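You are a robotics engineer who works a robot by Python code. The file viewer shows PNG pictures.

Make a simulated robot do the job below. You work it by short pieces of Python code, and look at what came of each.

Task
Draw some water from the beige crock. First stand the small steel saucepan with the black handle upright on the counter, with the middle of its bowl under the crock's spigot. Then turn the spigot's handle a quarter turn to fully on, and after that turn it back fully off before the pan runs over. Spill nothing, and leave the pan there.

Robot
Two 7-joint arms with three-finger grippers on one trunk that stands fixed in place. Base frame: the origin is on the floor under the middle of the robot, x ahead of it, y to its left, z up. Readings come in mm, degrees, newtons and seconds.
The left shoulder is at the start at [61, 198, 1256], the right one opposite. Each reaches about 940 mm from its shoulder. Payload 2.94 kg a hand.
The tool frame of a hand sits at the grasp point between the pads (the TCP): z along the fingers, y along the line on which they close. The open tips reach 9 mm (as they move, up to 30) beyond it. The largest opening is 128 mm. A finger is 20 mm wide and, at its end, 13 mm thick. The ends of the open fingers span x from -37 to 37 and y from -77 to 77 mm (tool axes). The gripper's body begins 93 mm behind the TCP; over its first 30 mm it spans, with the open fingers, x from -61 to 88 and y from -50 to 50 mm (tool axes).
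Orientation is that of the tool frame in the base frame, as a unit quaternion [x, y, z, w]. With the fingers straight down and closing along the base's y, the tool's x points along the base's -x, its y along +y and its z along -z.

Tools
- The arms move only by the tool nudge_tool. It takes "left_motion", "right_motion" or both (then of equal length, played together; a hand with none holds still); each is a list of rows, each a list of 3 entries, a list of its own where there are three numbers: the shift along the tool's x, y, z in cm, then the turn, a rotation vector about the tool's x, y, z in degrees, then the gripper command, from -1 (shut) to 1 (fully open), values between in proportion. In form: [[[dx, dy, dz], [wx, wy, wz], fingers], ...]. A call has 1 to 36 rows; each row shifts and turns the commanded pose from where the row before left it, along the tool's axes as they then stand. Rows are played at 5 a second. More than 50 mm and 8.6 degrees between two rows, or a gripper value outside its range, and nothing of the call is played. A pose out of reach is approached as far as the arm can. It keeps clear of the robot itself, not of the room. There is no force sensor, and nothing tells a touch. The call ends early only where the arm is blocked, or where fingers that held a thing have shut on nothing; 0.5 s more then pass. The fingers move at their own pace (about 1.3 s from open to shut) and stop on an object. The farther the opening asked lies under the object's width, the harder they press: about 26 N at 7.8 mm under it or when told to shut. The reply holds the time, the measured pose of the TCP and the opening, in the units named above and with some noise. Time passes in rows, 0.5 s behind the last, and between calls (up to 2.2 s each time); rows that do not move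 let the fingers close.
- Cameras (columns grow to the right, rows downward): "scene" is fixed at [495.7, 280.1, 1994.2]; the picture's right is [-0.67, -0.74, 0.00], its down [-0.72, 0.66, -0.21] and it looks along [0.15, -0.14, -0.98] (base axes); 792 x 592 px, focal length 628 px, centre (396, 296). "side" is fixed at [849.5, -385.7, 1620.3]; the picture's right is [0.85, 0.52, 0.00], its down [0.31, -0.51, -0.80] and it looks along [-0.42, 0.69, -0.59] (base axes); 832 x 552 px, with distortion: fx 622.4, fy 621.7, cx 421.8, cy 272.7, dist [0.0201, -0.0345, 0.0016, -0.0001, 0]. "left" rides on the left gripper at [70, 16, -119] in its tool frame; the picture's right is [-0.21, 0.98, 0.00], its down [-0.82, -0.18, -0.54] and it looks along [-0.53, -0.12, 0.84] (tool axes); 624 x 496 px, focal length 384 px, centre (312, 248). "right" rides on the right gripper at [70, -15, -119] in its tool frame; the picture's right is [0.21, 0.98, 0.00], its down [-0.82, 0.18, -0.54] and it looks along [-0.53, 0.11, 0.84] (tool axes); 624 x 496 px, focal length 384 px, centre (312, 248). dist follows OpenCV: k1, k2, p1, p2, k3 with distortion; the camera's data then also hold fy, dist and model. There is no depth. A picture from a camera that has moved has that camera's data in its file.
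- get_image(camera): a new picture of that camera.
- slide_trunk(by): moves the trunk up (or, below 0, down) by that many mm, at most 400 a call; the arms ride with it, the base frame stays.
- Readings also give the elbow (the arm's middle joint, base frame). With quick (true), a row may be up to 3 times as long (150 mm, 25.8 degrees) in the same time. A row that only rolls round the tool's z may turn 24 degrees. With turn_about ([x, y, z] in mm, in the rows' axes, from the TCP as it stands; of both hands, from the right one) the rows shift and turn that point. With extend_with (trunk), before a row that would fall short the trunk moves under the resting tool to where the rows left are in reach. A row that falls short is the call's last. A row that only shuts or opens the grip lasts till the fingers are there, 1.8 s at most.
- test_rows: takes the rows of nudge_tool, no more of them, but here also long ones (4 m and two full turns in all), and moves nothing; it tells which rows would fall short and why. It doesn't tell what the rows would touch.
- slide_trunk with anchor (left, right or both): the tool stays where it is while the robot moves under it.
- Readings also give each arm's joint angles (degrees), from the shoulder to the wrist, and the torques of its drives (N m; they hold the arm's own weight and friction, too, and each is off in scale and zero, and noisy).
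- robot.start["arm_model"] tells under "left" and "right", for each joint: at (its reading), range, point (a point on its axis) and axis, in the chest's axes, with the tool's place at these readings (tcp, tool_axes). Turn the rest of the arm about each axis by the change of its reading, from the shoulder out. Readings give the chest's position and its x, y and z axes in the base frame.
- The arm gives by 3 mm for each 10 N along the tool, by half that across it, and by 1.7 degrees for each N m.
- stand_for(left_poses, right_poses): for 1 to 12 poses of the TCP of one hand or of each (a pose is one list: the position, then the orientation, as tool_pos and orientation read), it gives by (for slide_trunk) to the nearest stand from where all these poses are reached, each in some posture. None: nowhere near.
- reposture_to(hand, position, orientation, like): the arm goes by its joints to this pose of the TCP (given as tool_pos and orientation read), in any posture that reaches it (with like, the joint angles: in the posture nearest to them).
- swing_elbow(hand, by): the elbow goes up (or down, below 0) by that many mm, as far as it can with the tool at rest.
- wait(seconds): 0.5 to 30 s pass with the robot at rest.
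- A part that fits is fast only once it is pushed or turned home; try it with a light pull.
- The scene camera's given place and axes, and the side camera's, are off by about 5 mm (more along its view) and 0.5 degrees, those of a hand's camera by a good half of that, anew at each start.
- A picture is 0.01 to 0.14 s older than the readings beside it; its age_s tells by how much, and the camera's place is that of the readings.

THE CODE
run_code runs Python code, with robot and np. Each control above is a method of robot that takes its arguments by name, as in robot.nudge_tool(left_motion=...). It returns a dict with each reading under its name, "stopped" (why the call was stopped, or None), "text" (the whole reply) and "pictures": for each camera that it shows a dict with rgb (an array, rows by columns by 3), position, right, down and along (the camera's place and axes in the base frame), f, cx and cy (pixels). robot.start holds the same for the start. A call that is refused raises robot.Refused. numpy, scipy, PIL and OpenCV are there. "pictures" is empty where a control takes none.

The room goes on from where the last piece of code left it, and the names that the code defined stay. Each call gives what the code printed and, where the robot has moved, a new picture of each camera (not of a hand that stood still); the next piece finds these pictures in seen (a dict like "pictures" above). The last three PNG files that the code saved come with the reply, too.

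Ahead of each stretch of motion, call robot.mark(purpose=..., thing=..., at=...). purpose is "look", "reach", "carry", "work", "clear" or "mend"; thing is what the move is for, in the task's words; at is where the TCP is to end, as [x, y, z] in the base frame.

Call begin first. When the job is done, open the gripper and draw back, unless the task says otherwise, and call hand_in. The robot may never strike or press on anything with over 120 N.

Request:
begin()

```text
The code runs in /workdir/runs/start0.
t: 0.0
left_tool_pos: [379.8, 306.2, 1358.6]
left_orientation: [0.0, 1.0, 0.0, 0.0]
left_gripper_width: 128.2
left_joint angles: [18.4, 124.0, 39.3, 104.3, 132.6, -109.0, 40.3]
left_joint torques: [9.61, 12.78, 7.0, -5.96, -0.03, -0.18, 0.01]
left_elbow: [125.9, 487.6, 1466.9]
right_tool_pos: [411.4, -41.6, 1431.8]
right_orientation: [0.0, 1.0, 0.001, 0.0]
right_gripper_width: 128.0
right_joint angles: [145.4, 59.5, -66.3, 93.3, -49.0, 115.2, -100.5]
right_joint torques: [18.68, 1.96, 7.84, -5.87, -0.22, -0.04, 0.01]
right_elbow: [331.8, -329.8, 1508.7]
trunk travel left (down, up): [-470.0, 78.0]
chest position: [35.6, -0.0, 1265.6]
chest axes: [[0.9281, 0.0002, -0.3723], [-0.0002, 1.0, 0.0], [0.3723, 0.0001, 0.9281]]
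at 0 s; pictures: scene, right, left, side
```

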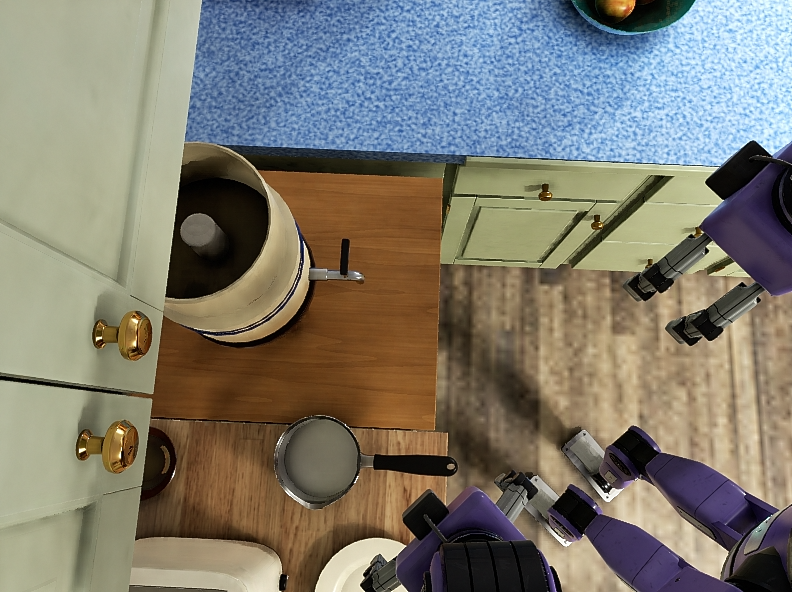

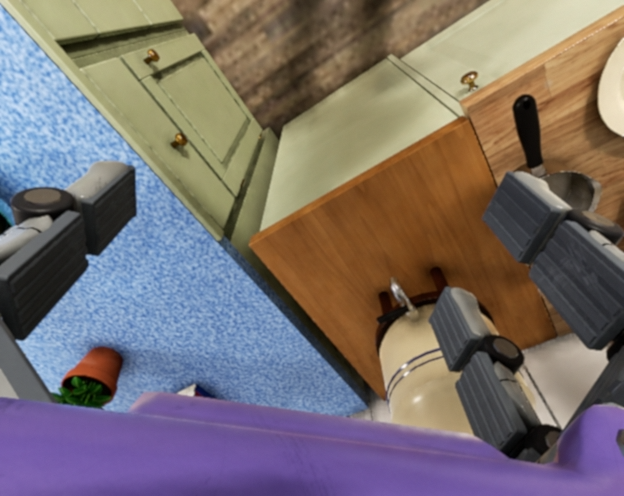

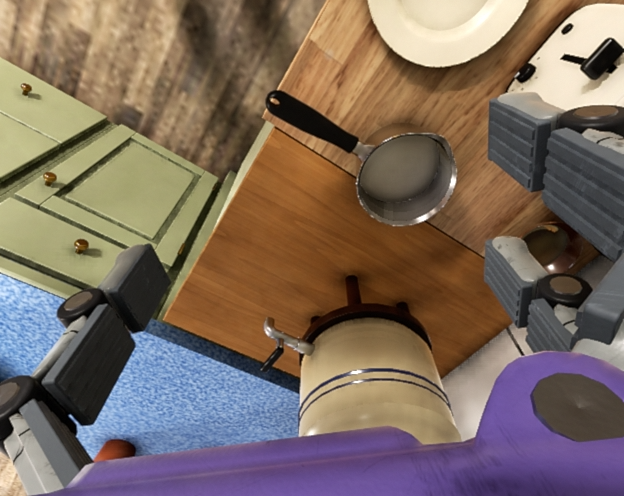

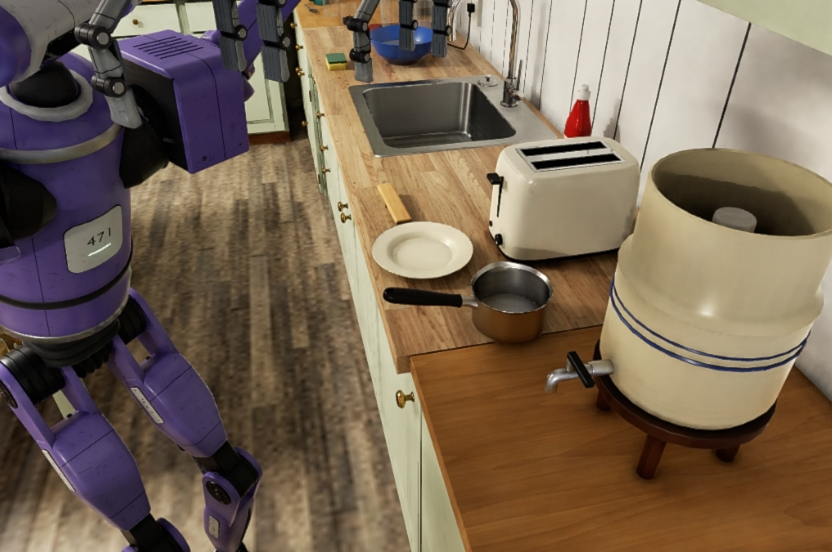

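```python
from PIL import Image
import cv2, json
S=robot.start
print(S.keys())
for k,v in S['pictures'].items():
    print(k,{a:(b if a!='rgb' else b.shape) for a,b in v.items()})
print(S['arm_model'])
def crop(p,box,sc,name):
    im=Image.fromarray(p['rgb']).crop(box)
    im=im.resize((im.width*sc,im.height*sc),Image.BICUBIC)
    a=np.array(im).copy()
    step=10 if sc>=5 else 20
    for x in range((box[0]//step+1)*step,box[2],step):
        X=int((x-box[0]+0.5)*sc); cv2.line(a,(X,0),(X,8),(255,0,0),1); cv2.putText(a,str(x),(X-12,20),0,0.35,(255,255,0),1)
    for y in range((box[1]//step+1)*step,box[3],step):
        Y=int((y-box[1]+0.5)*sc); cv2.line(a,(0,Y),(8,Y),(255,0,0),1); cv2.putText(a,str(y),(10,Y+4),0,0.35,(255,255,0),1)
    Image.fromarray(a).save(name)
P=S['pictures']
crop(P['scene'],(260,200,480,530),4,'a.png')
crop(P['side'],(370,240,680,440),4,'b.png')
crop(P['left'],(230,70,480,400),4,'c.png')
```

```text
dict_keys(['stopped', 'text', 't', 'left_tool_pos', 'left_orientation', 'left_gripper_width', 'left_joint angles', 'left_joint torques', 'left_elbow', 'right_tool_pos', 'right_orientation', 'right_gripper_width', 'right_joint angles', 'right_joint torques', 'right_elbow', 'trunk travel left (down, up)', 'chest position', 'chest axes', 'pictures', 'arm_model'])
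scene {'position': array([ 495.7,  280.1, 1994.2]), 'right': array([-0.6734, -0.7393,  0.    ]), 'down': array([-0.7234,  0.659 , -0.2061]), 'along': array([ 0.1523, -0.1388, -0.9785]), 'f': 628.1, 'cx': 396.0, 'cy': 296.0, 'age_s': 0.019, 'rgb': (592, 792, 3)}
right {'position': array([ 340.3,  -56.3, 1552. ]), 'right': array([-0.2134,  0.977 ,  0.0013]), 'down': array([0.8215, 0.1787, 0.5415]), 'along': array([ 0.5288,  0.1166, -0.8407]), 'f': 383.5, 'cx': 312.0, 'cy': 248.0, 'age_s': 0.041, 'rgb': (496, 624, 3)}
left {'position': array([ 308.8,  322.1, 1477.2]), 'right': array([ 2.13e-01,  9.77e-01, -3.00e-04]), 'down': array([ 0.8212, -0.1789,  0.5419]), 'along': array([ 0.5294, -0.1156, -0.8405]), 'f': 383.5, 'cx': 312.0, 'cy': 248.0, 'age_s': 0.035, 'rgb': (496, 624, 3)}
side {'position': array([ 849.5, -385.7, 1620.3]), 'right': array([0.853, 0.522, 0.   ]), 'down': array([ 0.3098, -0.5063, -0.8048]), 'along': array([-0.4201,  0.6865, -0.5935]), 'f': 622.4, 'cx': 421.8, 'cy': 272.7, 'fy': 621.7, 'dist': array([ 0.0201, -0.0345,  0.0016, -0.0001,  0.    ]), 'model': 'radial', 'age_s': 0.03, 'rgb': (552, 832, 3)}
{'left': {'at': [18.4, 123.98, 39.31, 104.28, 132.6, -109.03, 40.26], 'range': [[-66.0, 170.0], [-23.0, 147.0], [-147.0, 147.0], [2.0, 144.0], [-164.0, 164.0], [-115.0, 115.0], [-172.0, 172.0]], 'point': [[20.0, 125.6, 0.0], [26.8, 198.2, 1.1], [16.9, 289.3, 60.5], [10.6, 488.6, 222.2], [71.0, 445.1, 305.8], [196.3, 305.8, 436.5], [216.9, 305.8, 385.5]], 'axis': [[0.0, -0.9553, -0.2955], [0.9489, -0.0933, 0.3015], [0.0912, -0.8336, -0.5448], [0.8349, 0.3622, -0.4145], [-0.5485, 0.6098, -0.5721], [-0.5986, -0.764, -0.2405], [-0.3731, 0.0002, 0.9278]], 'slides': [False, False, False, False, False, False, False], 'tcp': [285.1, 305.7, 215.7], 'tool_axes': [[-0.9278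, -0.0014, -0.3731], [-0.0012, 1.0, -0.0007], [0.3731, -0.0002, -0.9278]]}, 'right': {'at': [145.38, 59.5, -66.26, 93.32, -49.03, 115.16, -100.46], 'range': [[-66.0, 170.0], [-23.0, 147.0], [-147.0, 147.0], [2.0, 144.0], [-164.0, 164.0], [-115.0, 115.0], [-172.0, 172.0]], 'point': [[20.0, -125.6, 0.0], [32.3, -187.0, 37.5], [78.2, -237.6, 122.8], [185.8, -328.6, 337.3], [198.4, -245.9, 411.7], [197.1, -42.6, 516.1], [217.6, -42.6, 465.0]], 'axis': [[0.0, -0.9553, 0.2955], [0.8229, -0.1679, -0.5428], [0.4202, -0.4633, 0.7803], [-0.9073, -0.1966, 0.3718], [-0.0055, 0.8895, 0.4569], [-0.9124, 0.1825, -0.3663], [0.3728, 0.001, -0.9279]], 'slides': [False, False, False, False, False, False, False], 'tcp': [285.8, -42.4, 295.2], 'tool_axes': [[-0.9279, 0.001, -0.3728], [0.0006, 1.0, 0.0013], [0.3728, 0.001, -0.9279]]}}
at 0 s; pictures: a.png, b.png, c.png
```

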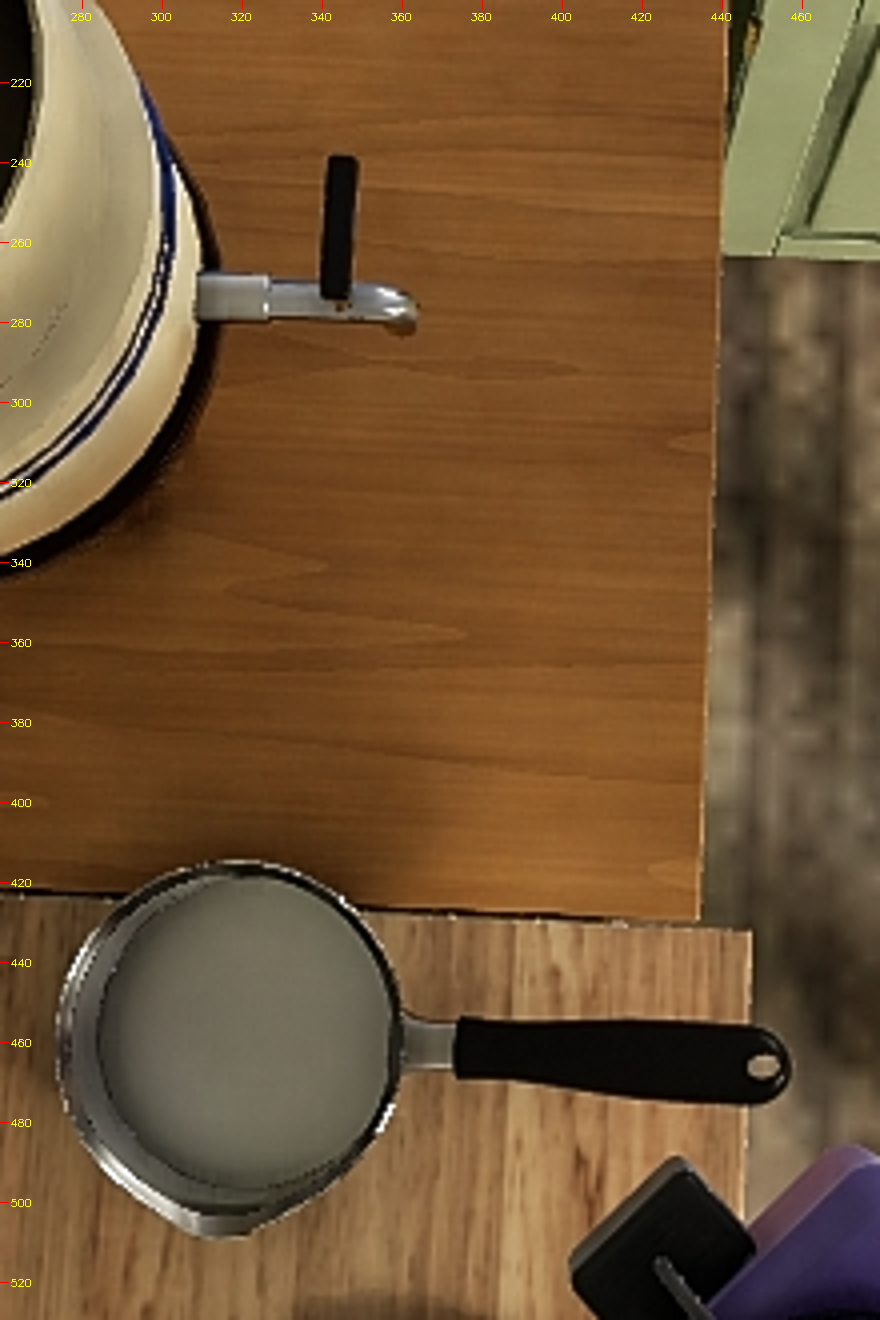

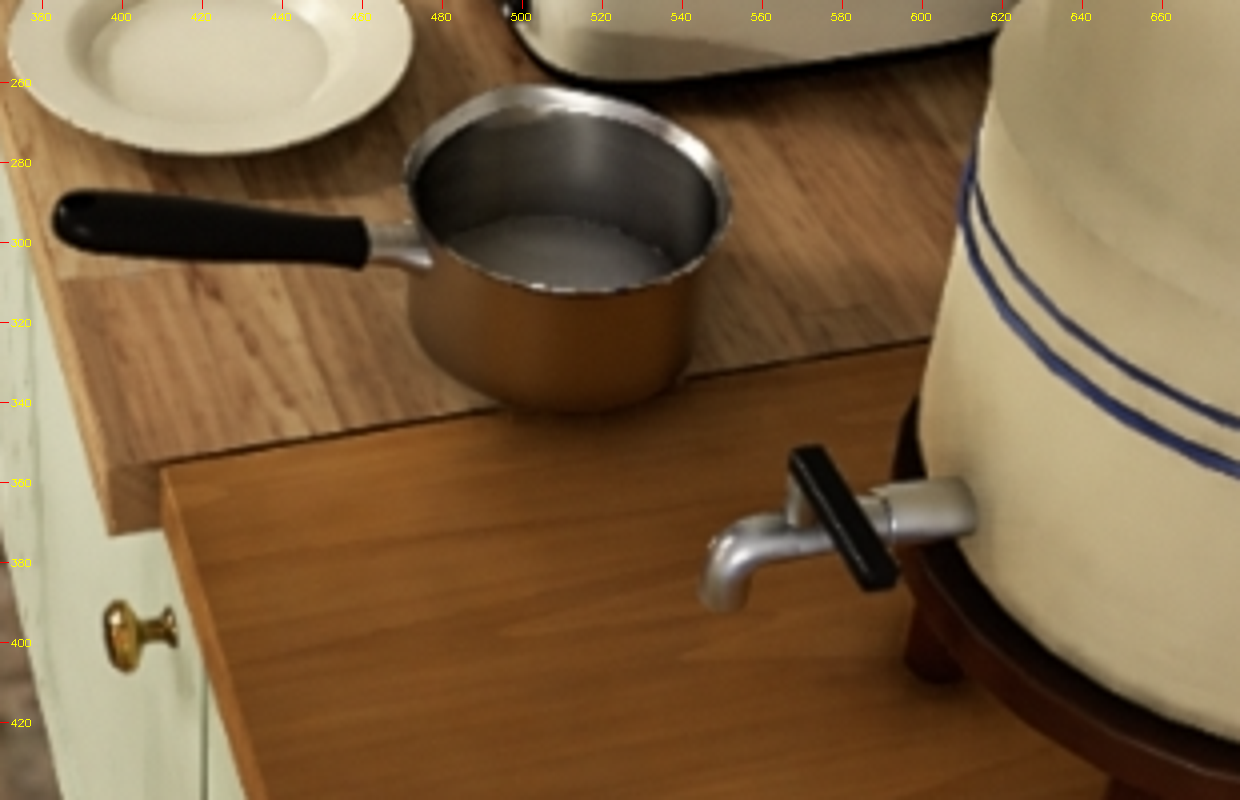

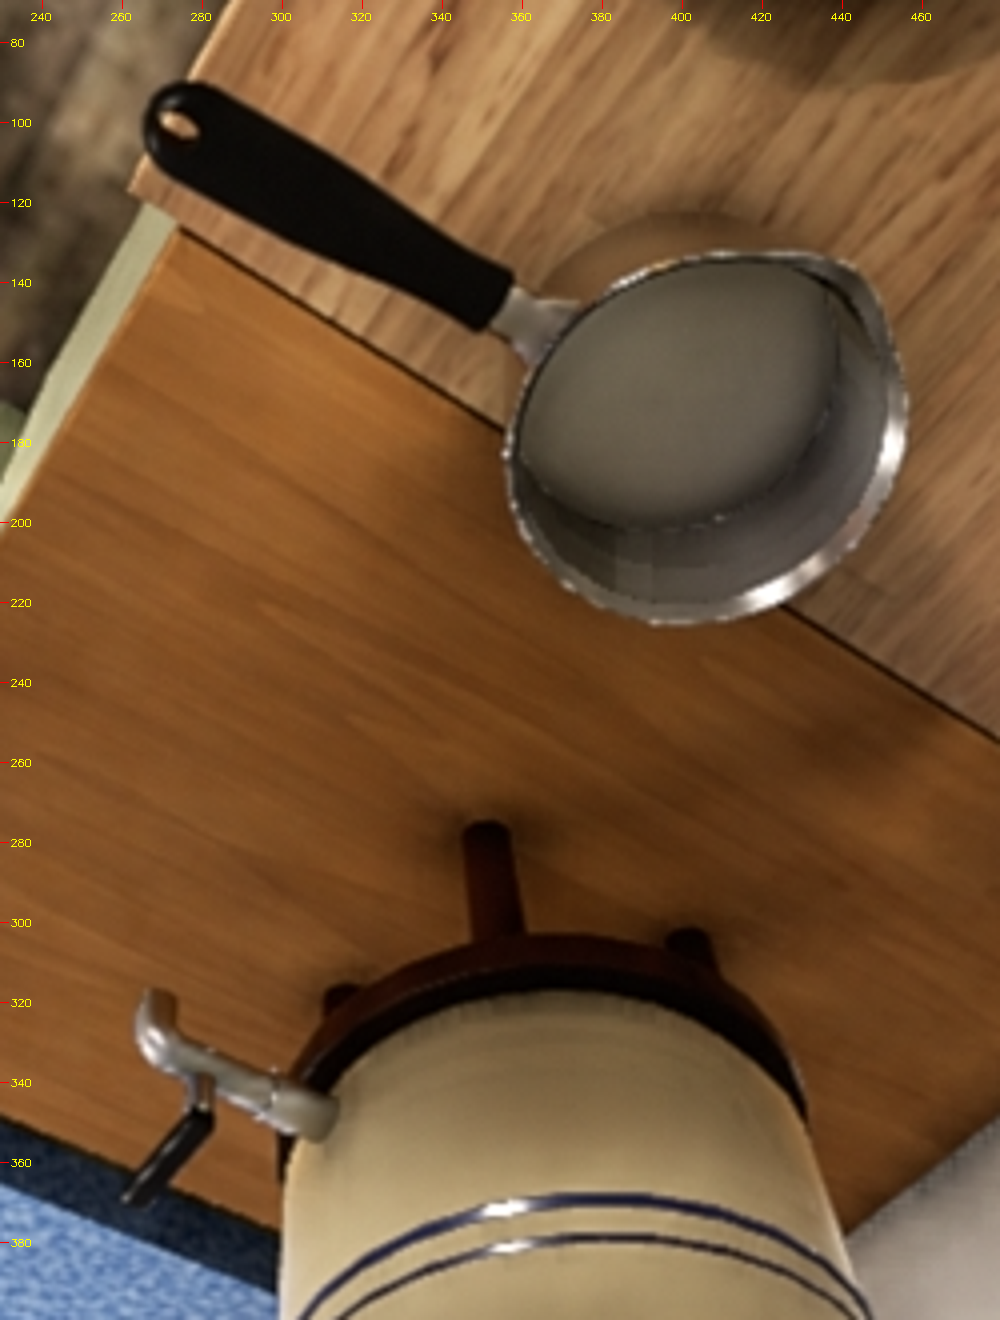

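```python
crop(P['right'],(360,80,624,340),4,'a.png')
crop(P['side'],(535,340,625,405),12,'b.png')
crop(P['scene'],(300,230,375,295),12,'c.png')
def ray(p,u,v):
    if 'dist' in p:
        K=np.array([[p['f'],0,p['cx']],[0,p['fy'],p['cy']],[0,0,1]])
        x,y=cv2.undistortPoints(np.array([[[u,v]]],float),K,np.array(p['dist']))[0,0]
    else:
        x=(u-p['cx'])/p['f'];y=(v-p['cy'])/p['f']
    d=p['along']+x*p['right']+y*p['down']
    return np.array(p['position'],float),d/np.linalg.norm(d)
def proj(p,X):
    d=np.array(X,float)-p['position']
    x,y,z=d@p['right'],d@p['down'],d@p['along']
    x=x/z;y=y/z
    if 'dist' in p:
        k1,k2,p1,p2,k3=p['dist'];r=x*x+y*y
        c=1+k1*r+k2*r*r+k3*r**3
        x,y=x*c+2*p1*x*y+p2*(r+2*x*x),y*c+p1*(r+2*y*y)+2*p2*x*y
    return np.stack([p['cx']+p['f']*x,p['cy']+p.get('fy',p['f'])*y],-1)
def tri(obs):
    A=np.zeros((3,3));b=np.zeros(3)
    for p,u,v in obs:
        o,d=ray(p,u,v);M=np.eye(3)-np.outer(d,d);A+=M;b+=M@o
    X=np.linalg.solve(A,b)
    return X,[np.round(proj(p,X)-[u,v],1) for p,u,v in obs]
def onz(p,u,v,z):
    o,d=ray(p,u,v);return o+d*(z-o[2])/d[2]
np.set_printoptions(precision=1,suppress=True)
sc,sd,lf,rt=P['scene'],P['side'],P['left'],P['right']
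pts={'hole':[(sc,450.3,466.2),(lf,274.8,100.8),(sd,387,293)],
'corner':[(sc,434.5,429.5),(lf,274.5,127),(sd,410,356.5),(rt,467,118)],
'corner2':[(sc,448,433),(lf,262,117),(sd,396.5,358),(rt,461,101)],
'neck':[(sc,373.5,462),(lf,354.5,145),(sd,462,299)],
'levertip':[(sc,345.5,239),(lf,263,370),(sd,589.5,385)],
'leverbase':[(sc,343.7,274.5),(lf,280.5,348),(sd,571,352)],
'spout':[(sc,360,279.5),(lf,269.5,319),(sd,550.3,389)],
}
for k,o in pts.items(): print(k,*tri(o))
```

```text
hole [ 395.6  256.3 1001.1] [array([1.3, 0.8]), array([-1.4, -0.6]), array([2.4, 0. ])]
corner [448.1 233.  903.4] [array([0.9, 0.9]), array([-1.2, -1.3]), array([-0.1,  1.3]), array([1.1, 2.8])]
corner2 [428.7 218.3 899.4] [array([1.3, 0.1]), array([-1.7, -3. ]), array([-1.4,  2.6]), array([3. , 5.4])]
neck [481.6 342.7 965.6] [array([-0.7,  0.2]), array([-0.3,  0.3]), array([-0.6,  0. ])]
levertip [ 752.9  148.  1086.6] [array([ 0.3, -0.2]), array([-0.5, -0.9]), array([ 1.4, -0.8])]
leverbase [ 713.9  186.9 1086.9] [array([-0.1, -0.2]), array([ 0.1, -0.1]), array([-0.2, -0.1])]
spout [ 702.8  167.6 1033. ] [array([0.2, 0. ]), array([-0.3, -0.3]), array([ 0.7, -0.3])]
at 0 s; pictures: a.png, b.png, c.png
```

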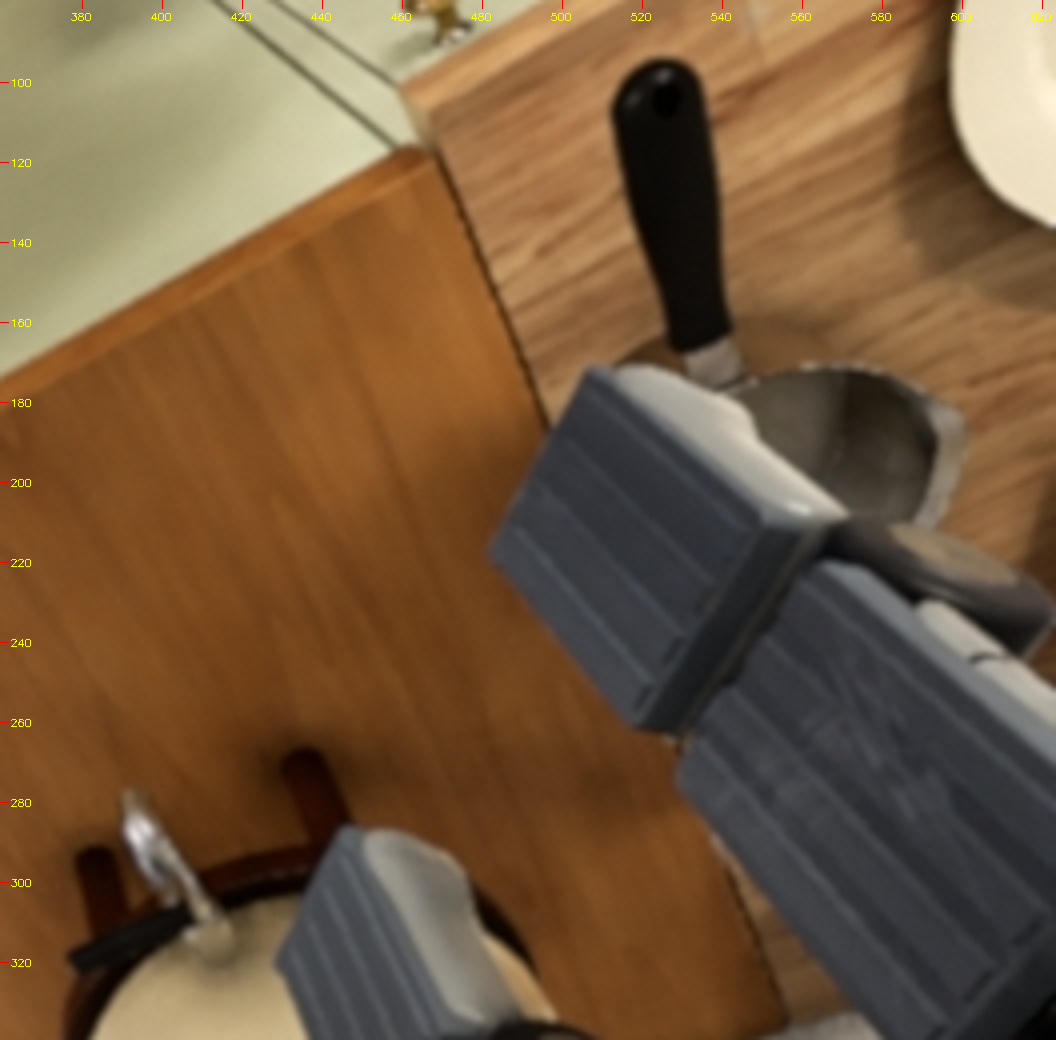

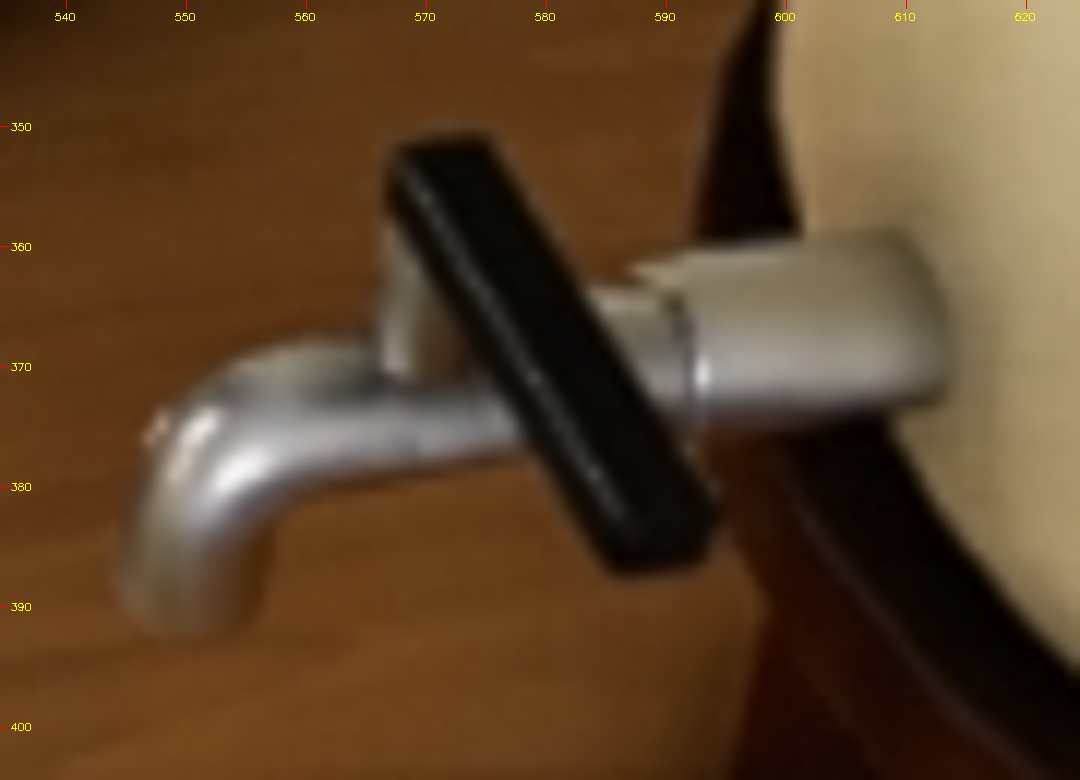

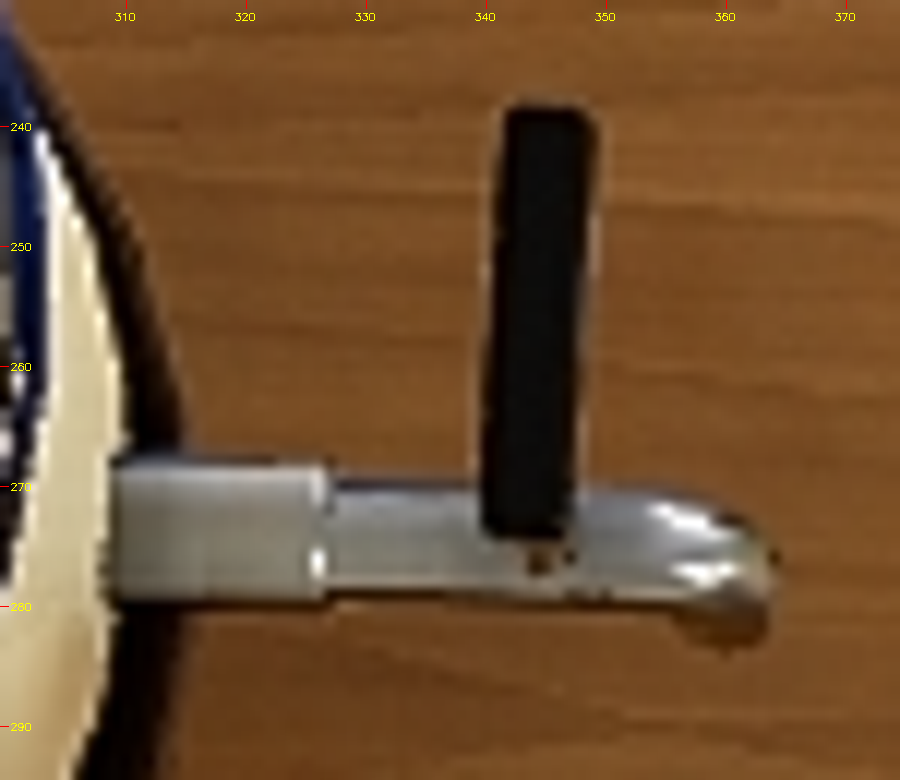

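```python
from scipy.optimize import least_squares
from scipy.spatial.transform import Rotation as Rot
def fitcirc(obs,x0,fixc=None):
    def res(q):
        c=q[:2] if fixc is None else fixc
        return [np.linalg.norm(onz(p,u,v,q[2])[:2]-c)-q[3] for p,u,v in obs]
    r=least_squares(res,x0);return r.x,r.fun
A=lambda x,y:(sc,260+x/4-.5,200+y/4-.5)
B=lambda x,y:(sd,370+x/4-.5,240+y/4-.5)
C=lambda x,y:(lf,230+x/4-.5,70+y/4-.5)
rim=[A(240,859),A(55,1035),A(403,1035),A(110,910),A(350,900),A(365,1150),A(85,1135),B(403,180),B(732,205),B(580,295),B(470,272),B(690,268),C(503,455),C(680,626),C(560,580),C(830,570),C(560,335),C(640,270)]
print('rim',*fitcirc(rim,[540,400,975,68]))
crop(sd,(570,130,832,500),3,'a.png')
crop(sc,(150,130,330,360),5,'b.png')
crop(sc,(600,130,792,360),5,'c.png')
```

```text
rim [544.8 402.6 977.2  68.7] [-0.6  0.3 -1.1  0.1  0.7 -0.1 -1.4  1.  -0.7  0.   2.5 -1.4 -0.1  1.1
 -1.4  2.2 -1.8  0.8]
at 0 s; pictures: a.png, b.png, c.png
```

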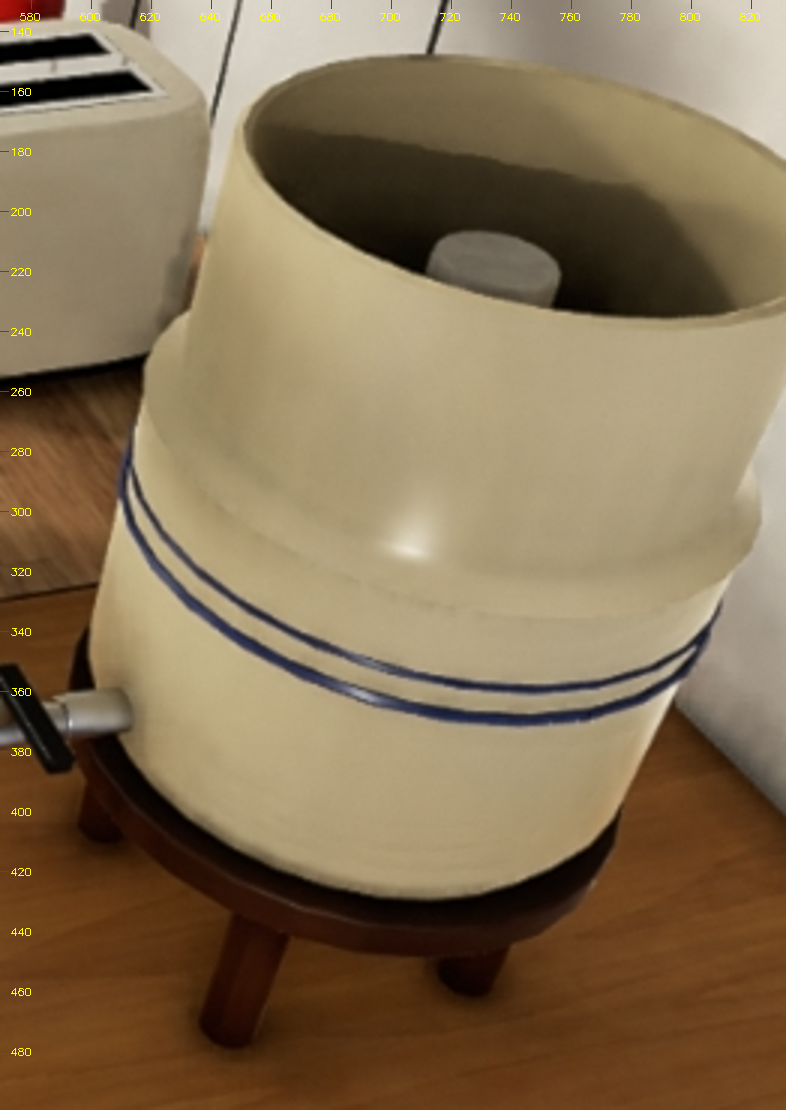

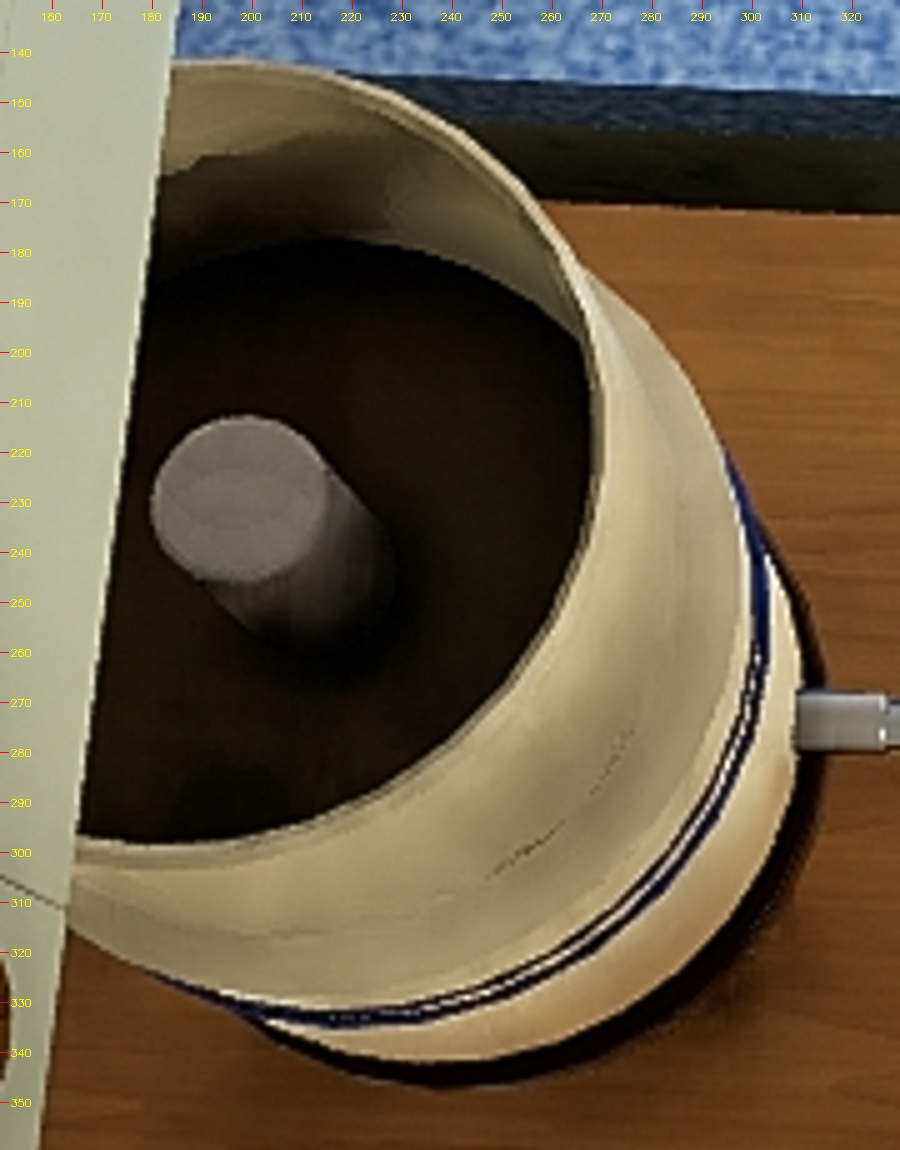

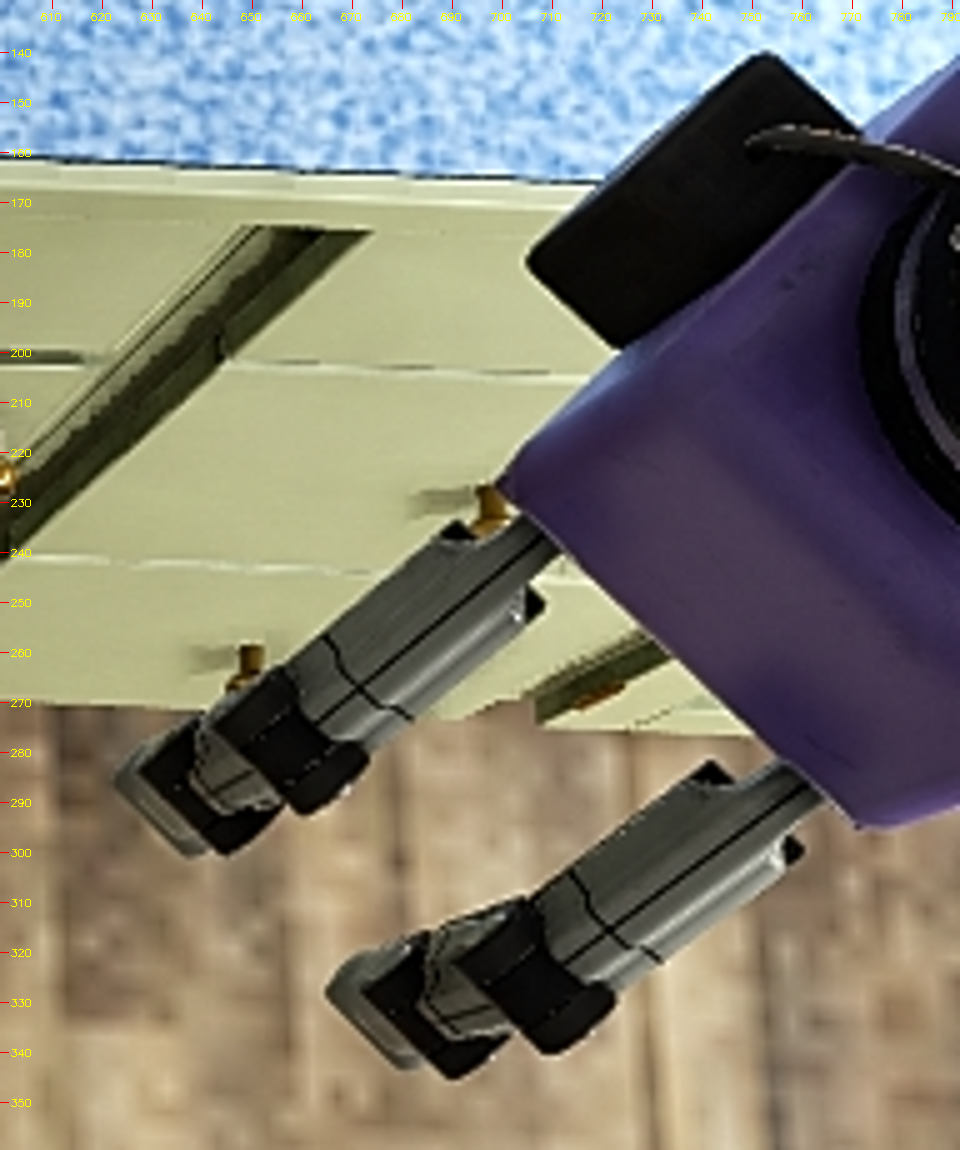

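```python
D=lambda x,y:(sd,570+x/3-.5,130+y/3-.5)
E=lambda x,y:(sc,150+x/5-.5,130+y/5-.5)
print('filter top',*tri([E(240,498),D(494,266)]))
top=[E(260,61),E(450,115),E(580,265),E(606,420),E(520,680),E(300,835),D(236,130),D(400,55),D(600,80),D(740,135)]
print('top',*fitcirc(top,[830,300,1300,100]))
blue=[E(761,600),E(730,790),E(600,940),E(350,1022),D(122,490),D(220,630),D(400,706),D(560,720),D(680,680),C(620,1199),C(400,1243),C(800,1252)]
print('blue',*fitcirc(blue,[830,300,1130,115]))
ring=[E(826,690),E(800,870),E(600,1052),E(450,1088),C(560,968),C(400,1005),C(740,1022),D(430,922),D(250,880),D(150,812)]
print('ring',*fitcirc(ring,[830,300,1020,125]))
print('ringbottom',*fitcirc([C(560,934),C(400,972),C(720,980),D(430,957),D(300,935),D(150,855),D(540,930)],[830,300,1000,125]))
print('leg',*tri([D(103,825),C(485,835),(rt,436,270)]))
print('leg',*tri([D(226,1030),C(343,998),(rt,383,294)]))
# cabinet knobs
for z in (1550,1600,1650,1700): print(z,onz(sc,137,335,z),onz(sc,121,447,z),onz(sc,155,395,z))
U=np.array([-1,-1,0])/2**.5;V=np.array([1,-1,0])/2**.5;Z=np.array([0,0,1.])
def frame(x,z):
    x=np.array(x,float);z=np.array(z,float);z/=np.linalg.norm(z);x-=z*(x@z);x/=np.linalg.norm(x)
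    return Rot.from_matrix(np.stack([x,np.cross(z,x),z],1))
def pose(p,R): return [float(a) for a in list(p)+list(R.as_quat())]
piv=np.array([717.5,183.3,1084.])
for tv,tu in [(0,0),(0,15),(20,0),(20,15),(35,0),(35,15),(50,0)]:
    w=Z+np.tan(np.radians(tv))*V+np.tan(np.radians(tu))*U
    for sx in (1,-1):
        R0=frame(sx*V,-w);ps=[]
        for a in (0,-45,-90):
            r=Rot.from_euler('z',a,degrees=True)
            ps.append(pose(piv+r.apply(V*28+Z*12),r*R0))
        print(tv,tu,sx,'L',robot.stand_for(left_poses=ps)['text'],'| R',robot.stand_for(right_poses=ps)['text'])
```

```text
filter top [ 835.4  299.1 1259.5] [array([-0.1, -0. ]), array([-0.1, -0. ])]
top [ 834.3  297.3 1299.    97.1] [-0.9  1.5  0.8 -1.9 -0.7  0.5  0.7  0.3 -0.4  0. ]
blue [ 836.7  297.8 1138.4  112.2] [-2.6  0.8  0.8  1.   0.6  2.  -0.1 -0.2  0.3  0.1 -1.2 -1.4]
ring [ 836.1  298.  1032.2  116.2] [-1.9  1.8  0.1  1.2  0.4 -1.3 -1.3 -0.2  1.4 -0.2]
ringbottom [ 837.5  298.9 1005.5  111.7] [ 0.2 -1.6  0.4  0.2 -0.5  1.6 -0.4]
leg [749.5 300.  903.6] [array([-0.7,  0.4]), array([-0.1, -0.9]), array([0.1, 1.3])]
leg [835.7 212.6 902.8] [array([-0.1,  0.3]), array([-0.5, -1.2]), array([0.4, 1.3])]
1550 [ 668.2  372.8 1550. ] [ 613.8  428.4 1550. ] [ 626.   389.4 1550. ]
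1600 [ 648.8  362.4 1600. ] [ 600.5  411.7 1600. ] [ 611.4  377.1 1600. ]
1650 [ 629.4  352.  1650. ] [ 587.2  395.  1650. ] [ 596.7  364.8 1650. ]
1700 [ 610.   341.5 1700. ] [ 573.9  378.3 1700. ] [ 582.   352.5 1700. ]
0 0 1 L by: None | R by: None
0 0 -1 L by: None | R by: None
0 15 1 L by: None | R by: None
0 15 -1 L by: 0.0 | R by: None
20 0 1 L by: None | R by: None
20 0 -1 L by: None | R by: None
20 15 1 L by: None | R by: None
20 15 -1 L by: None | R by: None
35 0 1 L by: None | R by: None
35 0 -1 L by: None | R by: None
35 15 1 L by: None | R by: None
35 15 -1 L by: None | R by: None
50 0 1 L by: None | R by: None
50 0 -1 L by: None | R by: None
at 0 s; pictures: scene, side
```

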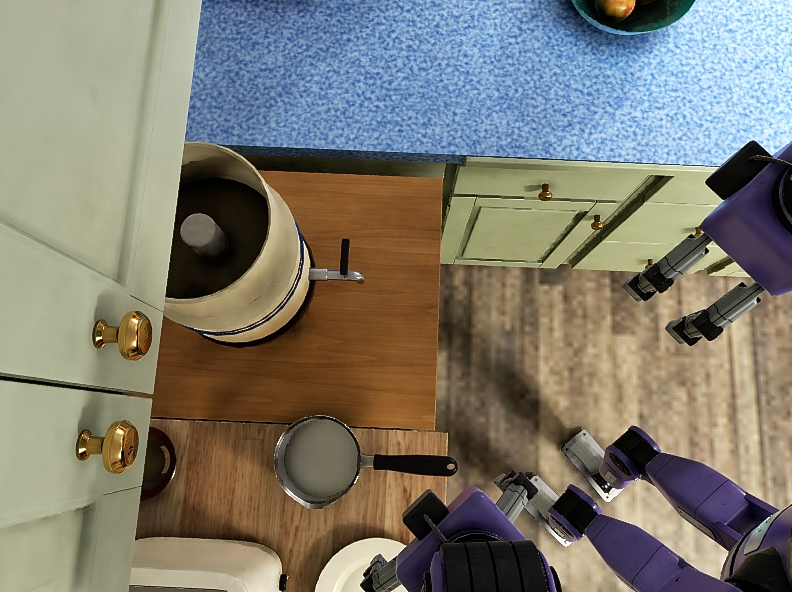

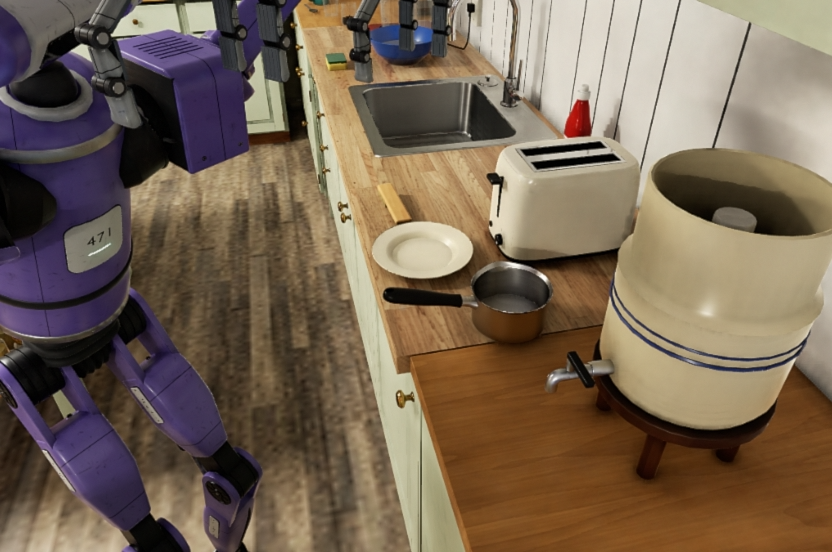

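```python
for uv in [(699,227),(771,294),(705,182),(722,199),(752,140)]:
    print(uv,[ (onz(sc,*uv,z)-S['right_tool_pos'])*[-1,1,-1] for z in (1525,1545,1575)])
AM=S['arm_model']
def fk(q,hand='left',st=None,allp=False):
    st=st or S
    m=AM[hand];R=np.eye(3);t=np.zeros(3);ps=[]
    for i in range(7):
        p=np.array(m['point'][i]);a=np.array(m['axis'][i]);a=a/np.linalg.norm(a)
        ps.append(R@p+t)
        Ri=Rot.from_rotvec(a*np.radians(q[i]-m['at'][i])).as_matrix()
        t=R@(p-Ri@p)+t;R=R@Ri
    Cc=np.array(st['chest axes']).T;c=np.array(st['chest position'])
    P_=Cc@(R@np.array(m['tcp'])+t)+c;Rt=Cc@R@np.array(m['tool_axes']).T
    if allp: return P_,Rt,np.array([Cc@p+c for p in ps])
    return P_,Rt
print(fk(S['left_joint angles'],allp=True))
def ik(p,R,q0,hand='left',st=None,w=0.02):
    rg=np.array(AM[hand]['range']);q0=np.clip(q0,rg[:,0]+1,rg[:,1]-1)
    def res(q):
        P_,Rt=fk(q,hand,st)
        return np.r_[P_-p,200*(Rot.from_matrix(Rt)*R.inv()).as_rotvec(),w*(q-q0)]
    r=least_squares(res,q0,bounds=(rg[:,0],rg[:,1]),max_nfev=60)
    return r.x,np.linalg.norm(r.fun[:6])
def follow(q,p0,R0,p1,R1,n=6,hand='left'):
    em=0
    for s in np.linspace(0,1,n+1)[1:]:
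        q,e=ik(p0+(p1-p0)*s,Rot.from_rotvec((R1*R0.inv()).as_rotvec()*s)*R0,q,hand);em=max(em,e)
    return q,em
p0=np.array(S['left_tool_pos']);R0=Rot.from_quat(S['left_orientation'])
Rg=frame(U,-Z);pg=np.array([454,315,977.])
q1,e=follow(np.array(S['left_joint angles']),p0,R0,pg,Rg);print(q1,e)
pp=pg+[158,-235,0]
q2,e=follow(q1,pg,Rg,pp,Rg);print(q2,e)
for tv,tu in [(0,15),(0,25),(10,25),(0,35),(10,35),(20,35)]:
    w=Z+np.tan(np.radians(tv))*V+np.tan(np.radians(tu))*U
    for sx in (1,-1):
        Ra=frame(sx*V,-w);q=q2;pa,Rp=pp,Rg;ps=[]
        for a in (0,-45,-90):
            r=Rot.from_euler('z',a,degrees=True)
            pb,Rb=piv+r.apply(V*28+Z*10),r*Ra
            q,e=follow(q,pa,Rp,pb,Rb,4);pa,Rp=pb,Rb;ps.append(pose(pb,Rb))
            print(tv,tu,sx,a,q,round(e,1))
        print(robot.stand_for(left_poses=ps)['text'])
```

```text
(699, 227) [array([-38.6,  43. , -93.2]), array([ -40.6,   54.8, -113.2]), array([ -43.5,   72.7, -143.2])]
(771, 294) [array([ 34.4,  42.3, -93.2]), array([  29.4,   54.2, -113.2]), array([  21.8,   72.1, -143.2])]
(705, 182) [array([-60.5,  11.5, -93.2]), array([ -61.5,   24.8, -113.2]), array([ -63.1,   44.6, -143.2])]
(722, 199) [array([-41.9,  12.3, -93.2]), array([ -43.7,   25.5, -113.2]), array([ -46.4,   45.3, -143.2])]
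(752, 140) [array([-59.1, -43.4, -93.2]), array([ -60.2,  -27.8, -113.2]), array([ -61.8,   -4.5, -143.2])]
(array([ 380.5,  305.6, 1359.6]), array([[-1., -0.,  0.],
       [-0.,  1.,  0.],
       [-0.,  0., -1.]]), array([[  54.1,  125.6, 1258.2],
       [  60.8,  198.2, 1256.6],
       [  73.8,  289.3, 1315.5],
       [ 128.1,  488.6, 1468. ],
       [ 215.3,  445. , 1523. ],
       [ 380.2,  305.7, 1597.6],
       [ 380.4,  305.7, 1542.6]]))
[-29.  136.7  25.1 115.3 111.2 -45.6  84.1] 0.0032983290169937224
[-66.  147.   79.3 101.4  97.4 -51.5 100.9] 84.75182490227328
0 15 1 0 [-65.1 147.   89.7  83.9  91.9 -62.8 172. ] 91.0
0 15 1 -45 [-65.6 147.   90.   86.8  91.9 -59.5 135.5] 79.7
0 15 1 -90 [-66.  147.   89.7  81.6 105.7 -60.4  81.9] 48.5
by: None
0 15 -1 0 [-65.3 147.   90.   87.   86.9 -63.3   0.4] 90.4
0 15 -1 -45 [-65.6 147.   90.   86.8  91.9 -59.5 -44.5] 79.8
0 15 -1 -90 [-66.  147.   89.7  81.6 105.7 -60.4 -98.1] 48.6
by: 0.0
0 25 1 0 [-66.  147.   91.   86.3  84.  -63.4 172. ] 94.1
0 25 1 -45 [-66.  147.   89.4  90.4  82.4 -56.  142.5] 74.8
0 25 1 -90 [-66.  147.   87.7  80.6 109.3 -54.   79.1] 26.9
by: 0.0
0 25 -1 0 [-65.6 147.   90.   91.5  76.  -64.2   6.3] 95.8
0 25 -1 -45 [-66.  147.   89.4  90.4  82.3 -56.  -37.5] 74.2
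0 25 -1 -90 [ -66.   147.    87.7   80.7  109.2  -54.  -100.8] 27.0
by: 0.0
10 25 1 0 [-65.7 147.   91.5  86.7  83.4 -68.  172. ] 116.7
10 25 1 -45 [-66.  147.   90.   93.7  75.2 -60.9 148. ] 97.7
10 25 1 -90 [-66.  147.   88.9  86.4  94.3 -54.1  92.4] 40.0
by: 0.0
10 25 -1 0 [-65.  147.   90.   91.6  77.  -68.6   6.2] 112.1
10 25 -1 -45 [-66.  147.   90.   93.7  75.2 -60.9 -32. ] 97.0
10 25 -1 -90 [-66.  147.   88.9  86.4  94.2 -54.1 -87.6] 40.1
by: 0.0
0 35 1 0 [-66.  147.   90.9  88.7  76.6 -63.9 172. ] 101.5
0 35 1 -45 [-66.  147.   87.6  94.6  70.4 -52.9 152.3] 76.3
0 35 1 -90 [-66.  144.5  84.4  83.4 113.6 -43.3  75.8] 7.6
by: 0.0
0 35 -1 0 [-66.  147.   89.3  95.9  65.4 -65.8  11.9] 102.2
0 35 -1 -45 [-66.  147.   87.6  94.6  70.4 -52.8 -27.7] 71.6
0 35 -1 -90 [ -66.   144.5   84.4   83.4  113.5  -43.3 -104.2] 7.7
by: 0.0
10 35 1 0 [-66.  147.   91.7  89.   76.2 -68.3 172. ] 121.1
10 35 1 -45 [-66.  147.   88.1  97.3  64.8 -58.2 157. ] 96.8
10 35 1 -90 [-66.  143.6  85.4  90.1  94.9 -42.   93.5] 21.3
by: 0.0
10 35 -1 0 [-65.9 147.   90.   95.8  66.8 -69.8  11.4] 115.7
10 35 -1 -45 [-66.  147.   88.1  97.3  64.8 -58.1 -23. ] 92.5
10 35 -1 -90 [-66.  143.6  85.4  90.1  94.8 -42.1 -86.5] 21.5
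by: 0.0
20 35 1 0 [-66.  147.   92.3  89.4  75.7 -72.4 172. ] 141.8
20 35 1 -45 [-66.  147.   88.3  99.6  60.6 -63.1 160.2] 118.0
20 35 1 -90 [-66.  143.9  85.8  95.6  76.7 -44.7 110.7] 37.6
by: 0.0
20 35 -1 0 [-65.3 147.   90.   95.7  68.3 -73.5  11.1] 131.9
20 35 -1 -45 [-66.  147.   88.3  99.6  60.6 -63.1 -19.8] 114.1
20 35 -1 -90 [-66.  143.9  85.8  95.6  76.7 -44.7 -69.3] 37.7
by: 0.0
at 0 s; pictures: scene, side
```

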